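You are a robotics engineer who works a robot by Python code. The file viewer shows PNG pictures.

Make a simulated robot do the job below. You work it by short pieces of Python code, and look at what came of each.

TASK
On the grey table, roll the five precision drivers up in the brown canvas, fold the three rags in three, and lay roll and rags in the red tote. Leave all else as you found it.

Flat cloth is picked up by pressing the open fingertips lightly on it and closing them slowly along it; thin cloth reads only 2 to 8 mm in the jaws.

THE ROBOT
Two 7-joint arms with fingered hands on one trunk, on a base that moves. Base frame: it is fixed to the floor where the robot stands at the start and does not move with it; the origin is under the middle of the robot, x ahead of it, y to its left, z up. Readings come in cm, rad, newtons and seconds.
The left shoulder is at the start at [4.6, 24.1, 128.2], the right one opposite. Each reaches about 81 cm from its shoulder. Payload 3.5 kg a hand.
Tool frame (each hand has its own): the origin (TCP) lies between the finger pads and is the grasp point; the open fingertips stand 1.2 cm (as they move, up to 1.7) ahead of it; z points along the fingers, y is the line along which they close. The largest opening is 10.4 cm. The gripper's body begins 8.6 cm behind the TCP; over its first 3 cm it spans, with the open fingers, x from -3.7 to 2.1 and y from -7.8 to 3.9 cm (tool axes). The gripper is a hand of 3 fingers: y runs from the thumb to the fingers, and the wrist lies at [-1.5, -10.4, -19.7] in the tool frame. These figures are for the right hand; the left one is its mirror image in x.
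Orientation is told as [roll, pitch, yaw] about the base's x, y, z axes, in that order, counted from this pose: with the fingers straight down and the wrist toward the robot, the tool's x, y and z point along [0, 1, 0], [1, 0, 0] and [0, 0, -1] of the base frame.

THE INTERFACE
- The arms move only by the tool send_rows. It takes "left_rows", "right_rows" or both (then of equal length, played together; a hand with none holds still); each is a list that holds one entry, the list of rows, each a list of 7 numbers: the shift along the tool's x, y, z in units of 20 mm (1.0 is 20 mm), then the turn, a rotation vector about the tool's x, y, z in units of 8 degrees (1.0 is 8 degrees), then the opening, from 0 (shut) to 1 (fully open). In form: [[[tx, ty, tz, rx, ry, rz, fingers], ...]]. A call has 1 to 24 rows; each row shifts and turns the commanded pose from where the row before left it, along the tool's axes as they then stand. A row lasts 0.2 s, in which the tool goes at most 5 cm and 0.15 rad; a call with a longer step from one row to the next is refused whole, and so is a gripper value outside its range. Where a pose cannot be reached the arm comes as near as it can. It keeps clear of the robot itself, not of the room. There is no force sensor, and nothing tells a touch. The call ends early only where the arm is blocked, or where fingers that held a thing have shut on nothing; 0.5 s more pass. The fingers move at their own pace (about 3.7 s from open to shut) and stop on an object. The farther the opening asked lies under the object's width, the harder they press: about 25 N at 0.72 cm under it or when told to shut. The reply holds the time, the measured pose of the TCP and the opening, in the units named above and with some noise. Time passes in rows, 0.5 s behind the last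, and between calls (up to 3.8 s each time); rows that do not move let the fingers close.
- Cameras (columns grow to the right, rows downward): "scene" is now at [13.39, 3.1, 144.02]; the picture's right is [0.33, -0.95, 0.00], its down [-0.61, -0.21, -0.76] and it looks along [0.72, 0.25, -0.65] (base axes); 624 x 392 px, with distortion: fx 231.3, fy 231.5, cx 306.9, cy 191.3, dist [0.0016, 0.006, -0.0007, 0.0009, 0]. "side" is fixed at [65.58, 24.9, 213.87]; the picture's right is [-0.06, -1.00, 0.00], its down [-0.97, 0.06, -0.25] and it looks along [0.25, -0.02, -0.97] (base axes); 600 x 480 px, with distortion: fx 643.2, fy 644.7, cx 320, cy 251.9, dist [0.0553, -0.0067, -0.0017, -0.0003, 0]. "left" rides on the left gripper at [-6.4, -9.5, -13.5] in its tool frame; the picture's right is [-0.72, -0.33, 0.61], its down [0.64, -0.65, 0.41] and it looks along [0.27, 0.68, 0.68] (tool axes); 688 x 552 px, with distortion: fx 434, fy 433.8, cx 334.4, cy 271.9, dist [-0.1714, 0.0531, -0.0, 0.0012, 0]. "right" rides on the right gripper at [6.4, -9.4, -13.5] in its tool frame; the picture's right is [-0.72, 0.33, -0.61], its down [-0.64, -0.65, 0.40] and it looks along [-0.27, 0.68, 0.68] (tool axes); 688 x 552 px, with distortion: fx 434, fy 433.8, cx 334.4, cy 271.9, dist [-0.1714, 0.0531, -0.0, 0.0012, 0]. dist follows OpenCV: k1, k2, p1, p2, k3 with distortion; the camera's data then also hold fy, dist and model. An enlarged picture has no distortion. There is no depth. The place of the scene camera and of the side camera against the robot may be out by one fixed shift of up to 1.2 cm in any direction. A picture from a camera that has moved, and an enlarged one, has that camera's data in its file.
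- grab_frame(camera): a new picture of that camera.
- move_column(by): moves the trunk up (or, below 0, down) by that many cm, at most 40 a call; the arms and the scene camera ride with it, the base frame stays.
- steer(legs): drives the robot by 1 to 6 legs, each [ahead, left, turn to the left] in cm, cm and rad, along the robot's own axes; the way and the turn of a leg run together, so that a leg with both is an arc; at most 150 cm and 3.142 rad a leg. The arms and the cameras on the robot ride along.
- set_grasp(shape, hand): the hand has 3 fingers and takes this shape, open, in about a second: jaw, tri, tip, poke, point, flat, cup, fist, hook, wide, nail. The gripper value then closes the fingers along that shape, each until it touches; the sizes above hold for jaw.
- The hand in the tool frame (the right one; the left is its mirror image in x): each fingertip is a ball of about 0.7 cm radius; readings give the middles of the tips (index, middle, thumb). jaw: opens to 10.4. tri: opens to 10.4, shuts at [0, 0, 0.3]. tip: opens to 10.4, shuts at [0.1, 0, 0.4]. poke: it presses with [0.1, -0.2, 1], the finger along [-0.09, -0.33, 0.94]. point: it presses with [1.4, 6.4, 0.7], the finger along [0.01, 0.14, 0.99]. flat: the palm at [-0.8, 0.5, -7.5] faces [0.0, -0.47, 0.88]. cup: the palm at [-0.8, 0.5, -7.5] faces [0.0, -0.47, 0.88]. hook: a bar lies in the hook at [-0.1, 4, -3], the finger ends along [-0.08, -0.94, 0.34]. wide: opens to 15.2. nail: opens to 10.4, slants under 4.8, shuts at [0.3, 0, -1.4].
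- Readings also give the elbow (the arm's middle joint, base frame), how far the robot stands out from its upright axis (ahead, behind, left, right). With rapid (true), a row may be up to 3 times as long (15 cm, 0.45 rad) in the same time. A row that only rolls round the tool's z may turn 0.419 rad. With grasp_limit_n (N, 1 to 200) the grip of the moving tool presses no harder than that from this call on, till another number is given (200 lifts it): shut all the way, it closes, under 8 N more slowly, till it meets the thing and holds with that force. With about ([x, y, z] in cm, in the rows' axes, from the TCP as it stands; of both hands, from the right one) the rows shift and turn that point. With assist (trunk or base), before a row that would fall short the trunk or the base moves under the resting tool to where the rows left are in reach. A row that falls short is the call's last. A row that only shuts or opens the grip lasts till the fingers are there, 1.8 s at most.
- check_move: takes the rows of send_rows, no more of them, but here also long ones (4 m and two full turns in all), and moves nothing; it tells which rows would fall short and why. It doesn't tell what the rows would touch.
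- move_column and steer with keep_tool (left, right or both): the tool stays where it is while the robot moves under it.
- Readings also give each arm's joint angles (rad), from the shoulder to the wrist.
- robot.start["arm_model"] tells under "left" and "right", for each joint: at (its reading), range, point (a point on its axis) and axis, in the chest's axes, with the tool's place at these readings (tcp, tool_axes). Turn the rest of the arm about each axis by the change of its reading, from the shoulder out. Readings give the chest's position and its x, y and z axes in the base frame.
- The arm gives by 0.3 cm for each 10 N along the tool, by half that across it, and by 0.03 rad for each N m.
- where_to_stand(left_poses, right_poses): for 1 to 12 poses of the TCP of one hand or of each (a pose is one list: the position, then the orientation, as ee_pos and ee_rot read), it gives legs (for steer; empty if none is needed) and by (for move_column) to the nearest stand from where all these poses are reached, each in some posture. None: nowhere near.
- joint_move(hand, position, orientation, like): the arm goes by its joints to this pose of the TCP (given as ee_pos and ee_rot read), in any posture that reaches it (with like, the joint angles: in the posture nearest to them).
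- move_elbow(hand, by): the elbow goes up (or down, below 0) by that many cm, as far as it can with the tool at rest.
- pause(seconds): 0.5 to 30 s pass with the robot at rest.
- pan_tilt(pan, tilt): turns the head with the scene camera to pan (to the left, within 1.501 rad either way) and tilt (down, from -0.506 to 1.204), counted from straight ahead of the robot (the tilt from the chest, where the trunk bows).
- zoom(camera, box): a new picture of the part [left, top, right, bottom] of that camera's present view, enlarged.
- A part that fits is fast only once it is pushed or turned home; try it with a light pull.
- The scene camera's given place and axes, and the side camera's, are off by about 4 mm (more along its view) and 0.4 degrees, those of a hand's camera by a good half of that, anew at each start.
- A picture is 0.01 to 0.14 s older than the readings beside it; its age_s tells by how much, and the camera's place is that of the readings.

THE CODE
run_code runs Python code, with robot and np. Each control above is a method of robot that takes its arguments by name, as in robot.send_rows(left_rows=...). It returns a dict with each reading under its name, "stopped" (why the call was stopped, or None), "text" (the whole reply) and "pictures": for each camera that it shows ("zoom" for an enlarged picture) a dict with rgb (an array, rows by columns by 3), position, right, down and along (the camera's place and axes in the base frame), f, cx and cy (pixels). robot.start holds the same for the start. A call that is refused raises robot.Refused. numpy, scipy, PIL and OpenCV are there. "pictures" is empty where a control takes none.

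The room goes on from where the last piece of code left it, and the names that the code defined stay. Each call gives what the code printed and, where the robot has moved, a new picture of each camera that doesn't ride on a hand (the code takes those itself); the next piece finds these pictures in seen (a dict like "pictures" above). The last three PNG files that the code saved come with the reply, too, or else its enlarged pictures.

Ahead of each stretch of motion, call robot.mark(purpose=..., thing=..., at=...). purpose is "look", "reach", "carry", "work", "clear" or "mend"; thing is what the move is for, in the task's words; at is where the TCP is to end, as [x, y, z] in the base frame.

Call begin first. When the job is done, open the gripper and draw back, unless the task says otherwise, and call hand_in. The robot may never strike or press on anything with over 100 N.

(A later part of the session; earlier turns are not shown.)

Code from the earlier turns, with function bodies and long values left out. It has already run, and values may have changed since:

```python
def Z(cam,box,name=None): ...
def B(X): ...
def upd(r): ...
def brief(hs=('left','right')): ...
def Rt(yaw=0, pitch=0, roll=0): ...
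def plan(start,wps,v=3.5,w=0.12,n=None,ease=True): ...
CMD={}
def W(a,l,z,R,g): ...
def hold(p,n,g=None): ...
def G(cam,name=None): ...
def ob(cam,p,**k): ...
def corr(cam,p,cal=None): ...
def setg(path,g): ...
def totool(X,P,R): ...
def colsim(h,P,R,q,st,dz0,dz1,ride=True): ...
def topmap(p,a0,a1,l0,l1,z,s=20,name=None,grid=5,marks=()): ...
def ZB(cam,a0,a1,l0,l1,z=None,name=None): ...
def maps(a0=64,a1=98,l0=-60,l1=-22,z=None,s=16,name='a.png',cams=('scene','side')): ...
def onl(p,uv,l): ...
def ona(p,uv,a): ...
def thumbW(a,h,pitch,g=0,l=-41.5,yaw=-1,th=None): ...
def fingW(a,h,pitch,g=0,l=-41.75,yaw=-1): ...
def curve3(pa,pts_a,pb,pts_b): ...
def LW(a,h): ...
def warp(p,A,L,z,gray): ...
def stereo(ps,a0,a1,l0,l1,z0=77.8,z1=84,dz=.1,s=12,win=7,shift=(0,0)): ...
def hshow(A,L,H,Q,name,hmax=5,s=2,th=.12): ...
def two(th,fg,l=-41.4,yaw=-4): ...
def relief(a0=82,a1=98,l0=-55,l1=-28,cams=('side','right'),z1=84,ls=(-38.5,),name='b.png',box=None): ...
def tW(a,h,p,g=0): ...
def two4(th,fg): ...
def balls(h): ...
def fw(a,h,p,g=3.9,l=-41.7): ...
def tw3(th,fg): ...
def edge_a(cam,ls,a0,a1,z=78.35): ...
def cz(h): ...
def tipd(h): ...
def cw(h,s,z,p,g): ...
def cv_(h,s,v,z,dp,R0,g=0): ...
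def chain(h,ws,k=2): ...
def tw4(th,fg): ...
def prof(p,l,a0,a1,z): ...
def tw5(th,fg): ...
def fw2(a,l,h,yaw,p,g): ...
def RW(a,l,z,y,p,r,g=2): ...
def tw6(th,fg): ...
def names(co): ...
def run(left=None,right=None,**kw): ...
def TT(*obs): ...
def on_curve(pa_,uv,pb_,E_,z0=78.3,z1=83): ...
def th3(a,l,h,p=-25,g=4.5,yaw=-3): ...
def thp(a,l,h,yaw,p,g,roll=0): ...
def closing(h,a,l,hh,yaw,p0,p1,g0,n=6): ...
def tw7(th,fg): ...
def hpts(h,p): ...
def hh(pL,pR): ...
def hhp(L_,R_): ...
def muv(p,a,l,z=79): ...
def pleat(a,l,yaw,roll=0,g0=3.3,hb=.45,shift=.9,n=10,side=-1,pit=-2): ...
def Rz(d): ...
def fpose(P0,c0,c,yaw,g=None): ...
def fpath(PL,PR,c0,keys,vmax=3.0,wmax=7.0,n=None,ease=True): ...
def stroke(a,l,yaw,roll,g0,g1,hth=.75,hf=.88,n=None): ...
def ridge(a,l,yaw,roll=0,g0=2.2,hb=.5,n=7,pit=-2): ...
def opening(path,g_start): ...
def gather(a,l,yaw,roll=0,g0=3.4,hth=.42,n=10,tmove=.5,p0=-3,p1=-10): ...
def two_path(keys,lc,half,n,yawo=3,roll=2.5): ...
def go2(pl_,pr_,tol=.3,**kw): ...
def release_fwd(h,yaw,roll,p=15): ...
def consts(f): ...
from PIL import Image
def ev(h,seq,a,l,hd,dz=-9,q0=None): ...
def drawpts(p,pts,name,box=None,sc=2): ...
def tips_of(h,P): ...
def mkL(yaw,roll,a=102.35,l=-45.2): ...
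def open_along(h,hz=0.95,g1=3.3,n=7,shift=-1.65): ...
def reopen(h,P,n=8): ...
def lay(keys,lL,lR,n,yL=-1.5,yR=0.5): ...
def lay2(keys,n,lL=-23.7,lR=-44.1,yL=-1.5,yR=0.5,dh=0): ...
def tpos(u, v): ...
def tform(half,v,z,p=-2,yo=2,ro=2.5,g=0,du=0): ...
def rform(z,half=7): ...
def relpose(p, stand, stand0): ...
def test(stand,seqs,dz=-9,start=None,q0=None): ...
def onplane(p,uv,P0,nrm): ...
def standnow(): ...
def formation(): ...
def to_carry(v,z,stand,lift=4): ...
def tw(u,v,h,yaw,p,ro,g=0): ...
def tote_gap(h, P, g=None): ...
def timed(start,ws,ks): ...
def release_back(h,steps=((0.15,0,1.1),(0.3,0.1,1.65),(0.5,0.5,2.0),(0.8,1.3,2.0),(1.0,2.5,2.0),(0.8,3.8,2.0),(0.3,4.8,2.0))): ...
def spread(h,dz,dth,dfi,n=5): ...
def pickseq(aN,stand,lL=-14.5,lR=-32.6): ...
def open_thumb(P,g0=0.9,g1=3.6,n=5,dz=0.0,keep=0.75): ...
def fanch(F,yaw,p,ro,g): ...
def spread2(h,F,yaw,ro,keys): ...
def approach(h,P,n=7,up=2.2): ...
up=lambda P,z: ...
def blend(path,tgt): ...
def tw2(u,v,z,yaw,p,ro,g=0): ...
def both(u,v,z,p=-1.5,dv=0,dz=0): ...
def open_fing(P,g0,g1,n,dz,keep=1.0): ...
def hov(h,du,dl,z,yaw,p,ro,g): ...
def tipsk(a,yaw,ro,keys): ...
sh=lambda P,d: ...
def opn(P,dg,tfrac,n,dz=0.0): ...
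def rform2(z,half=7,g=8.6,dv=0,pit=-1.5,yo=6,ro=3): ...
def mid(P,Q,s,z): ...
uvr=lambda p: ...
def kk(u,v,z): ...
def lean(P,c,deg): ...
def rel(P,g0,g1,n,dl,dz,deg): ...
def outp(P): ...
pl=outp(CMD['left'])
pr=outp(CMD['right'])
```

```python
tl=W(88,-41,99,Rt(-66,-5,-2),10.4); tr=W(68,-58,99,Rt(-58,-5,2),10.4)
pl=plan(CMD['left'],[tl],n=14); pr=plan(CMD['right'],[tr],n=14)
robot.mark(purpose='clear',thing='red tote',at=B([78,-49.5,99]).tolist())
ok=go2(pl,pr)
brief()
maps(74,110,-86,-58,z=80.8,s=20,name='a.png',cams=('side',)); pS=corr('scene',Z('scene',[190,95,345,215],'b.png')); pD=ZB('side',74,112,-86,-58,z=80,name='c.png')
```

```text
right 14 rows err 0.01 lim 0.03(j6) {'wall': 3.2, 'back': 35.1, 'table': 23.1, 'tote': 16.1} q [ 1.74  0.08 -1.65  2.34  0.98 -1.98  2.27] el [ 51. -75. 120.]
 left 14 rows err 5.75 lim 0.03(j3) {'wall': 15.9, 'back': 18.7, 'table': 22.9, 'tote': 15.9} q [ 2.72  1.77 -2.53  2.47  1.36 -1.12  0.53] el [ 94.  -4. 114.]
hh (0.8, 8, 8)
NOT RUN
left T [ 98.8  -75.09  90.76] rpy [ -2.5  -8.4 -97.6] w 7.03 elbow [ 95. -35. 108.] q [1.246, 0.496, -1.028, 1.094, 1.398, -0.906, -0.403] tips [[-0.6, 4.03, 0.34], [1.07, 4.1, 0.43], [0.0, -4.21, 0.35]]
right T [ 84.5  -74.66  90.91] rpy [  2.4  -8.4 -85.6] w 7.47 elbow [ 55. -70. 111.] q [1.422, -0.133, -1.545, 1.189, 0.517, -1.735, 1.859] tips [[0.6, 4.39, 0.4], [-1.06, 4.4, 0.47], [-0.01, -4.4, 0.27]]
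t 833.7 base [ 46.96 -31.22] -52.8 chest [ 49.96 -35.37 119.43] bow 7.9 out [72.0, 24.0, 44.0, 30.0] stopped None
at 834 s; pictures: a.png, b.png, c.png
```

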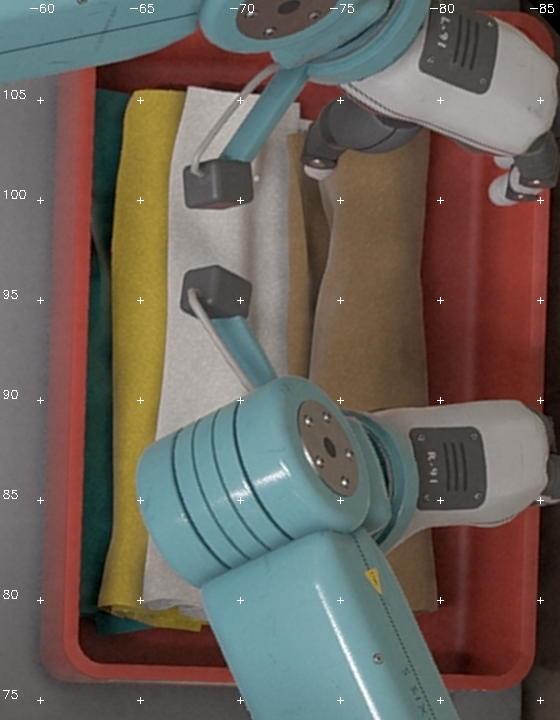

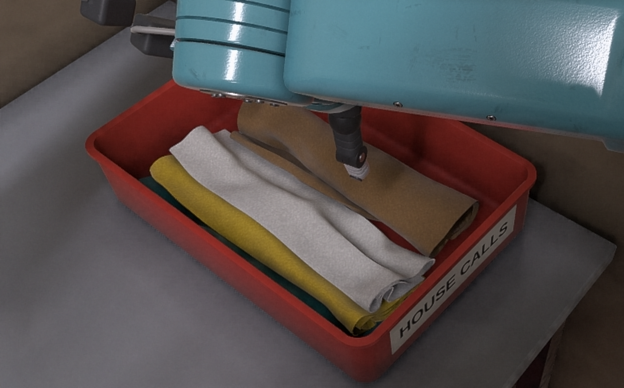

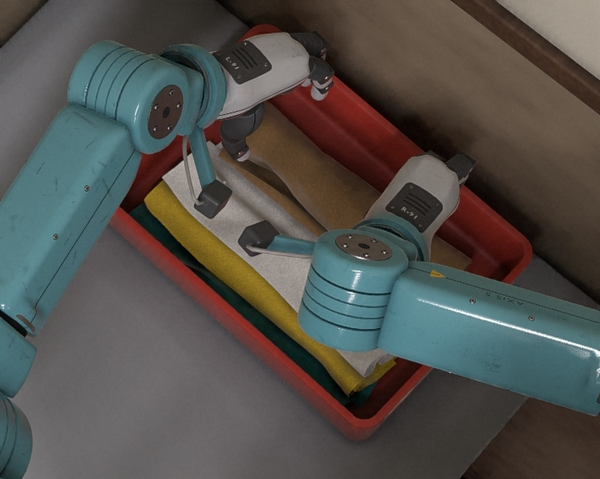

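```python
tl=W(95.5,-48,95.6,Rt(-86,-2,-3),10.4); tr=W(79.5,-52.5,95.0,Rt(-73,-2,3),10.4)
pl=plan(CMD['left'],[tl],n=11); pr=plan(CMD['right'],[tr],n=11)
robot.mark(purpose='clear',thing='red tote',at=B([87.5,-50.2,95.3]).tolist())
ok=go2(pl,pr)
brief()
maps(74,110,-86,-58,z=80.8,s=20,name='a.png',cams=('side',)); pL=G('left','b.png'); pD=ZB('side',74,112,-86,-58,z=80,name='c.png')
```

```text
right 11 rows err 0.01 lim 0.03(j6) {'wall': 8.8, 'back': 34.7, 'table': 23.0, 'tote': 16.0} q [ 1.59 -0.32 -1.66  1.68  0.91 -1.97  2.28] el [ 58. -66. 116.]
 left 11 rows err 0.02 lim 0.28(j4) {'wall': 15.9, 'back': 18.4, 'table': 22.9, 'tote': 15.9} q [ 0.97  1.46 -0.95  2.23  1.35 -0.85  0.22] el [ 97.  -9. 116.]
hh (0.8, 8, 8)
left at [ 95.35 -48.12  95.47] err [-0.15 -0.12 -0.13] rot [ 0.1 -0.1  0. ] w 10.29
right at [ 79.54 -52.64  95.04] err [ 0.04 -0.14  0.04] rot [0.1 0.1 0.1] w 10.1
[11.49 11.98] [11.95 11.91]
left T [ 95.35 -48.12  95.47] rpy [ -2.9  -1.9 -86. ] w 10.29 elbow [ 97.  -9. 116.] q [1.002, 1.454, -0.986, 2.234, 1.339, -0.848, 0.236] tips [[-0.6, 5.51, 0.39], [1.11, 5.97, 0.4], [0.02, -5.96, 0.21]]
right T [ 79.54 -52.64  95.04] rpy [  3.   -1.9 -72.9] w 10.1 elbow [ 58. -66. 114.] q [1.545, -0.316, -1.625, 1.682, 0.862, -2.009, 2.238] tips [[0.61, 5.92, 0.3], [-1.2, 5.84, 0.47], [-0.03, -6.01, 0.21]]
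t 836.3 base [ 46.96 -31.22] -52.8 chest [ 49.99 -35.39 119.31] bow 7.9 out [50.0, 24.0, 60.0, 31.0] stopped None
at 836 s; pictures: scene, side, a.png, b.png, c.png
```

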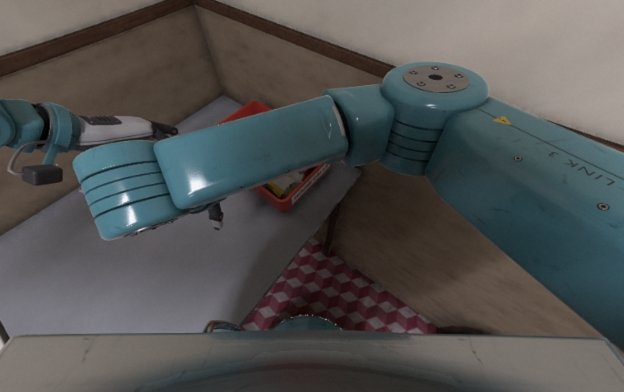

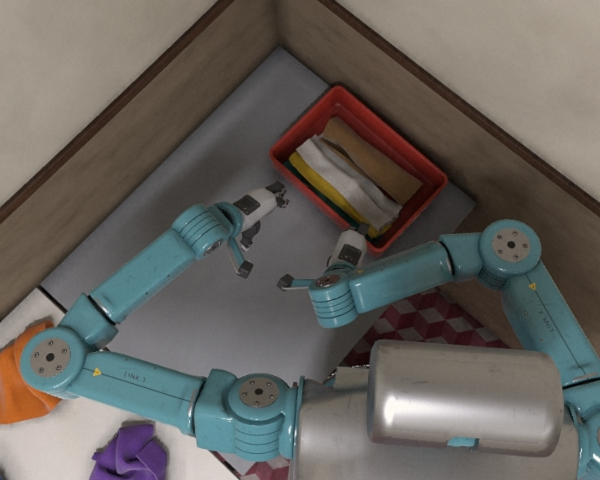

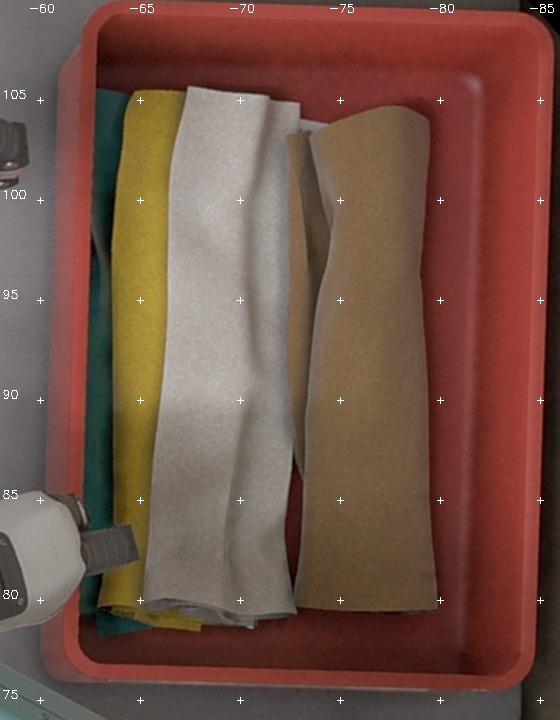

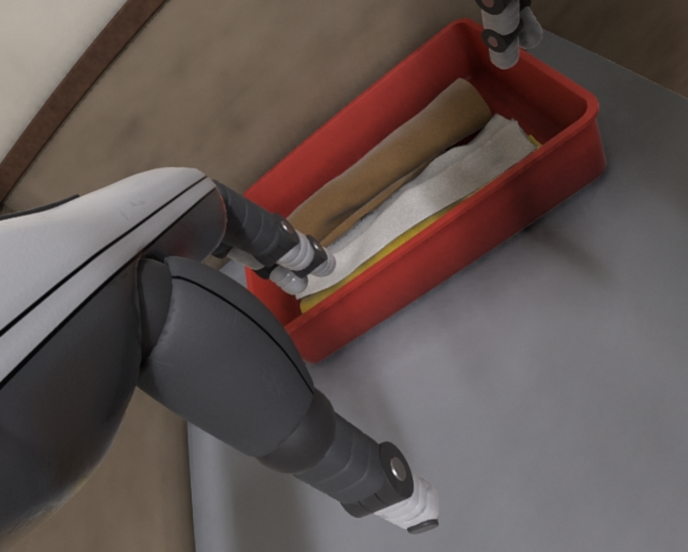

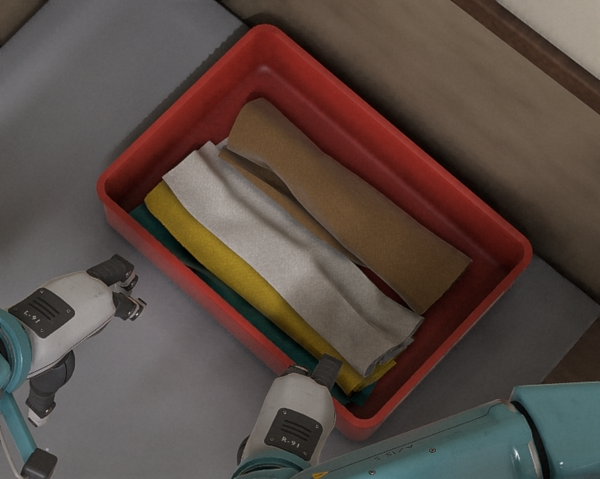

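```python
p0=ZB('side',74,112,-86,-58,z=80)
r=robot.pause(seconds=15); upd(r)
p1=ZB('side',74,112,-86,-58,z=80)
Image.fromarray(np.hstack([p0['rgb'],p1['rgb']])).save('a.png')
s0=robot.start['pictures']['side']['rgb']; s1=G('side')['rgb']
Image.fromarray(np.hstack([s0,s1])).save('b.png')
pR=G('right'); pL=G('left'); Image.fromarray(np.hstack([pL['rgb'],pR['rgb']])).save('c.png')
print(np.abs(p0['rgb'].astype(float)-p1['rgb']).mean())
```

```text
2.0467513337972627
at 851 s; pictures: scene, side, a.png, b.png, c.png
```

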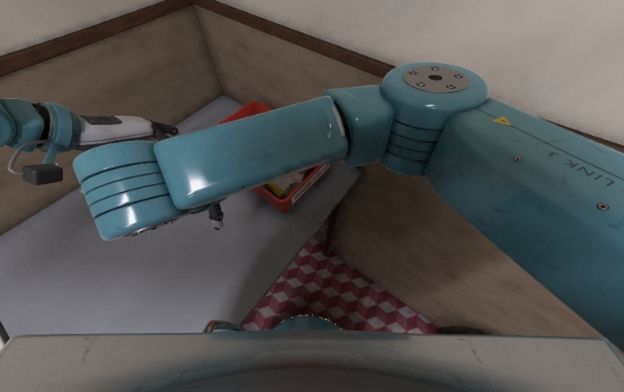

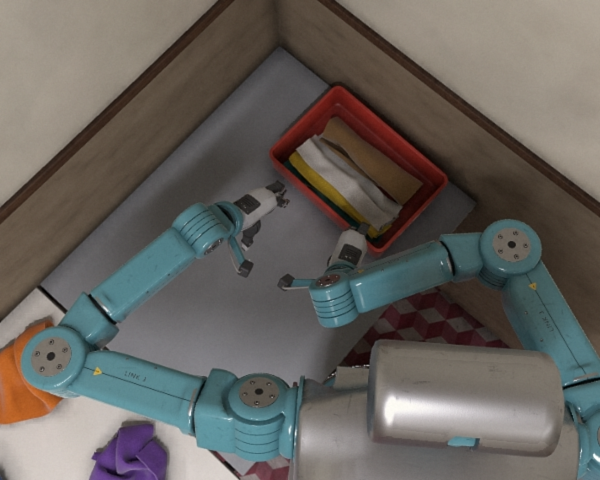

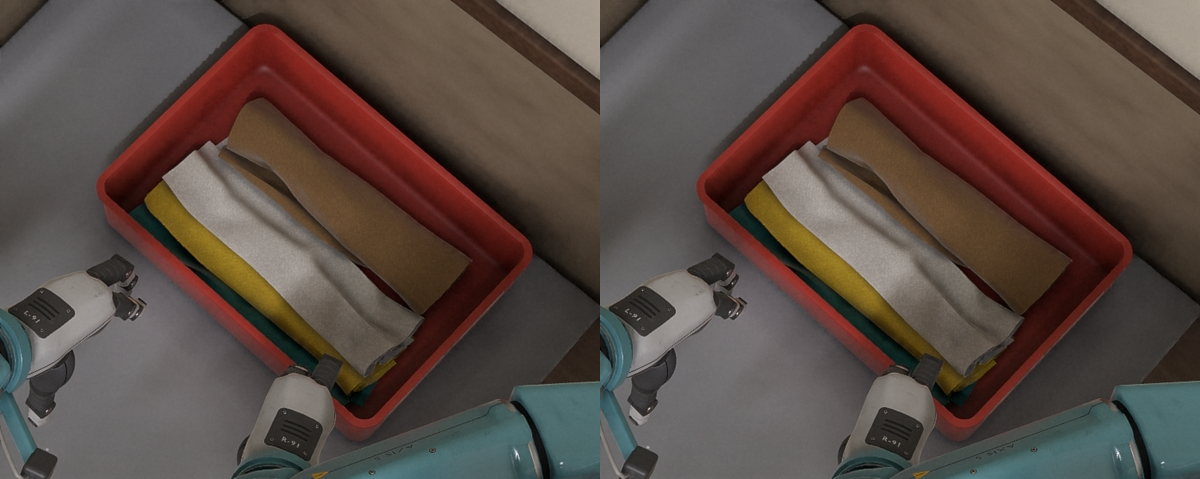

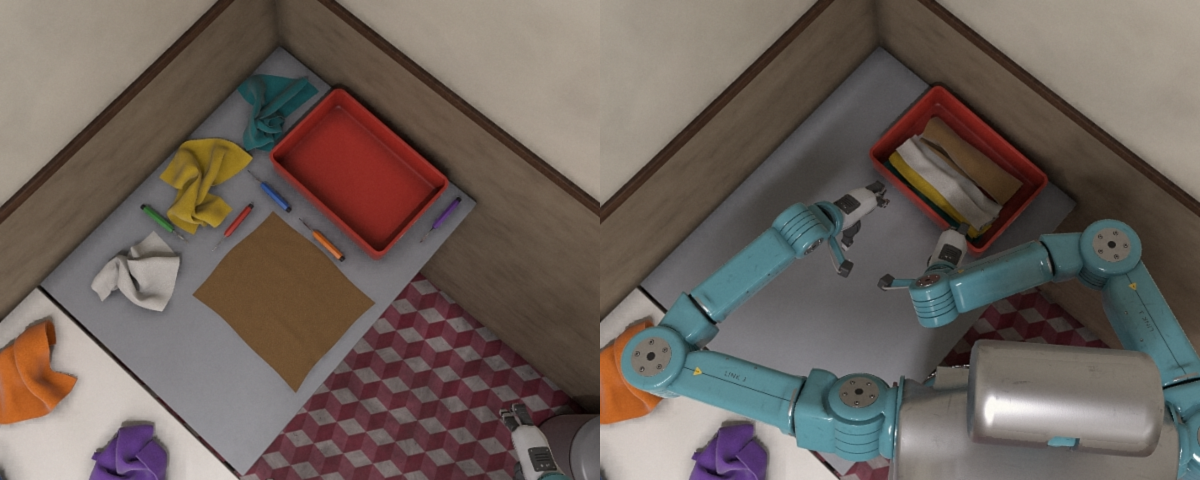

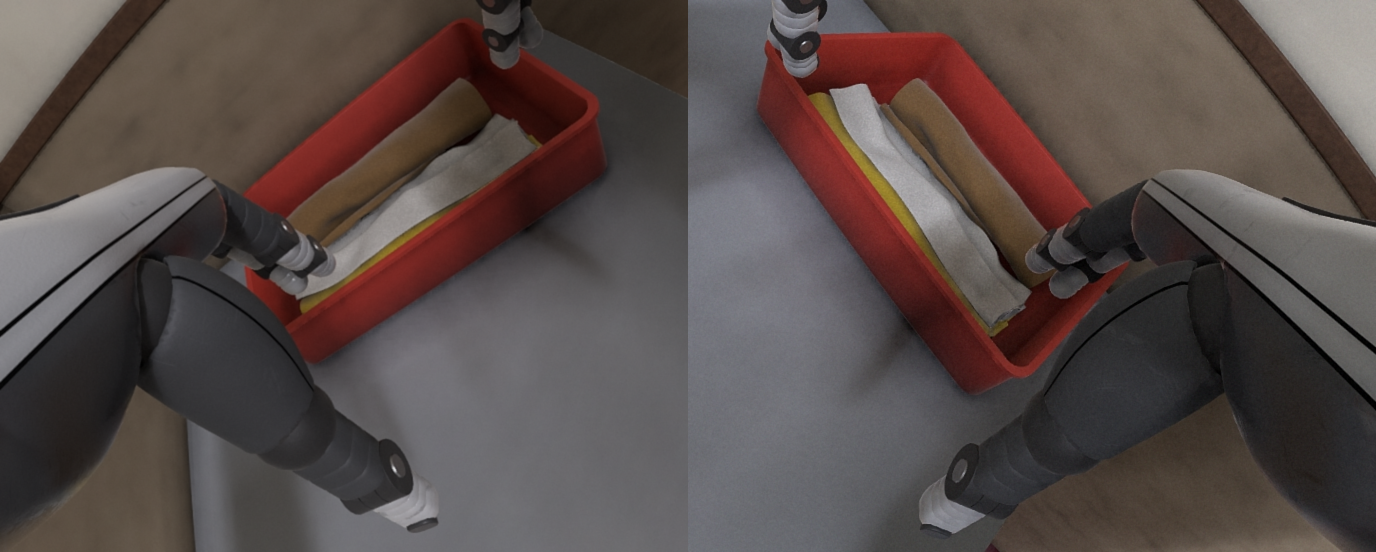

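Request:
hand_in()

```text
Handed in.
```

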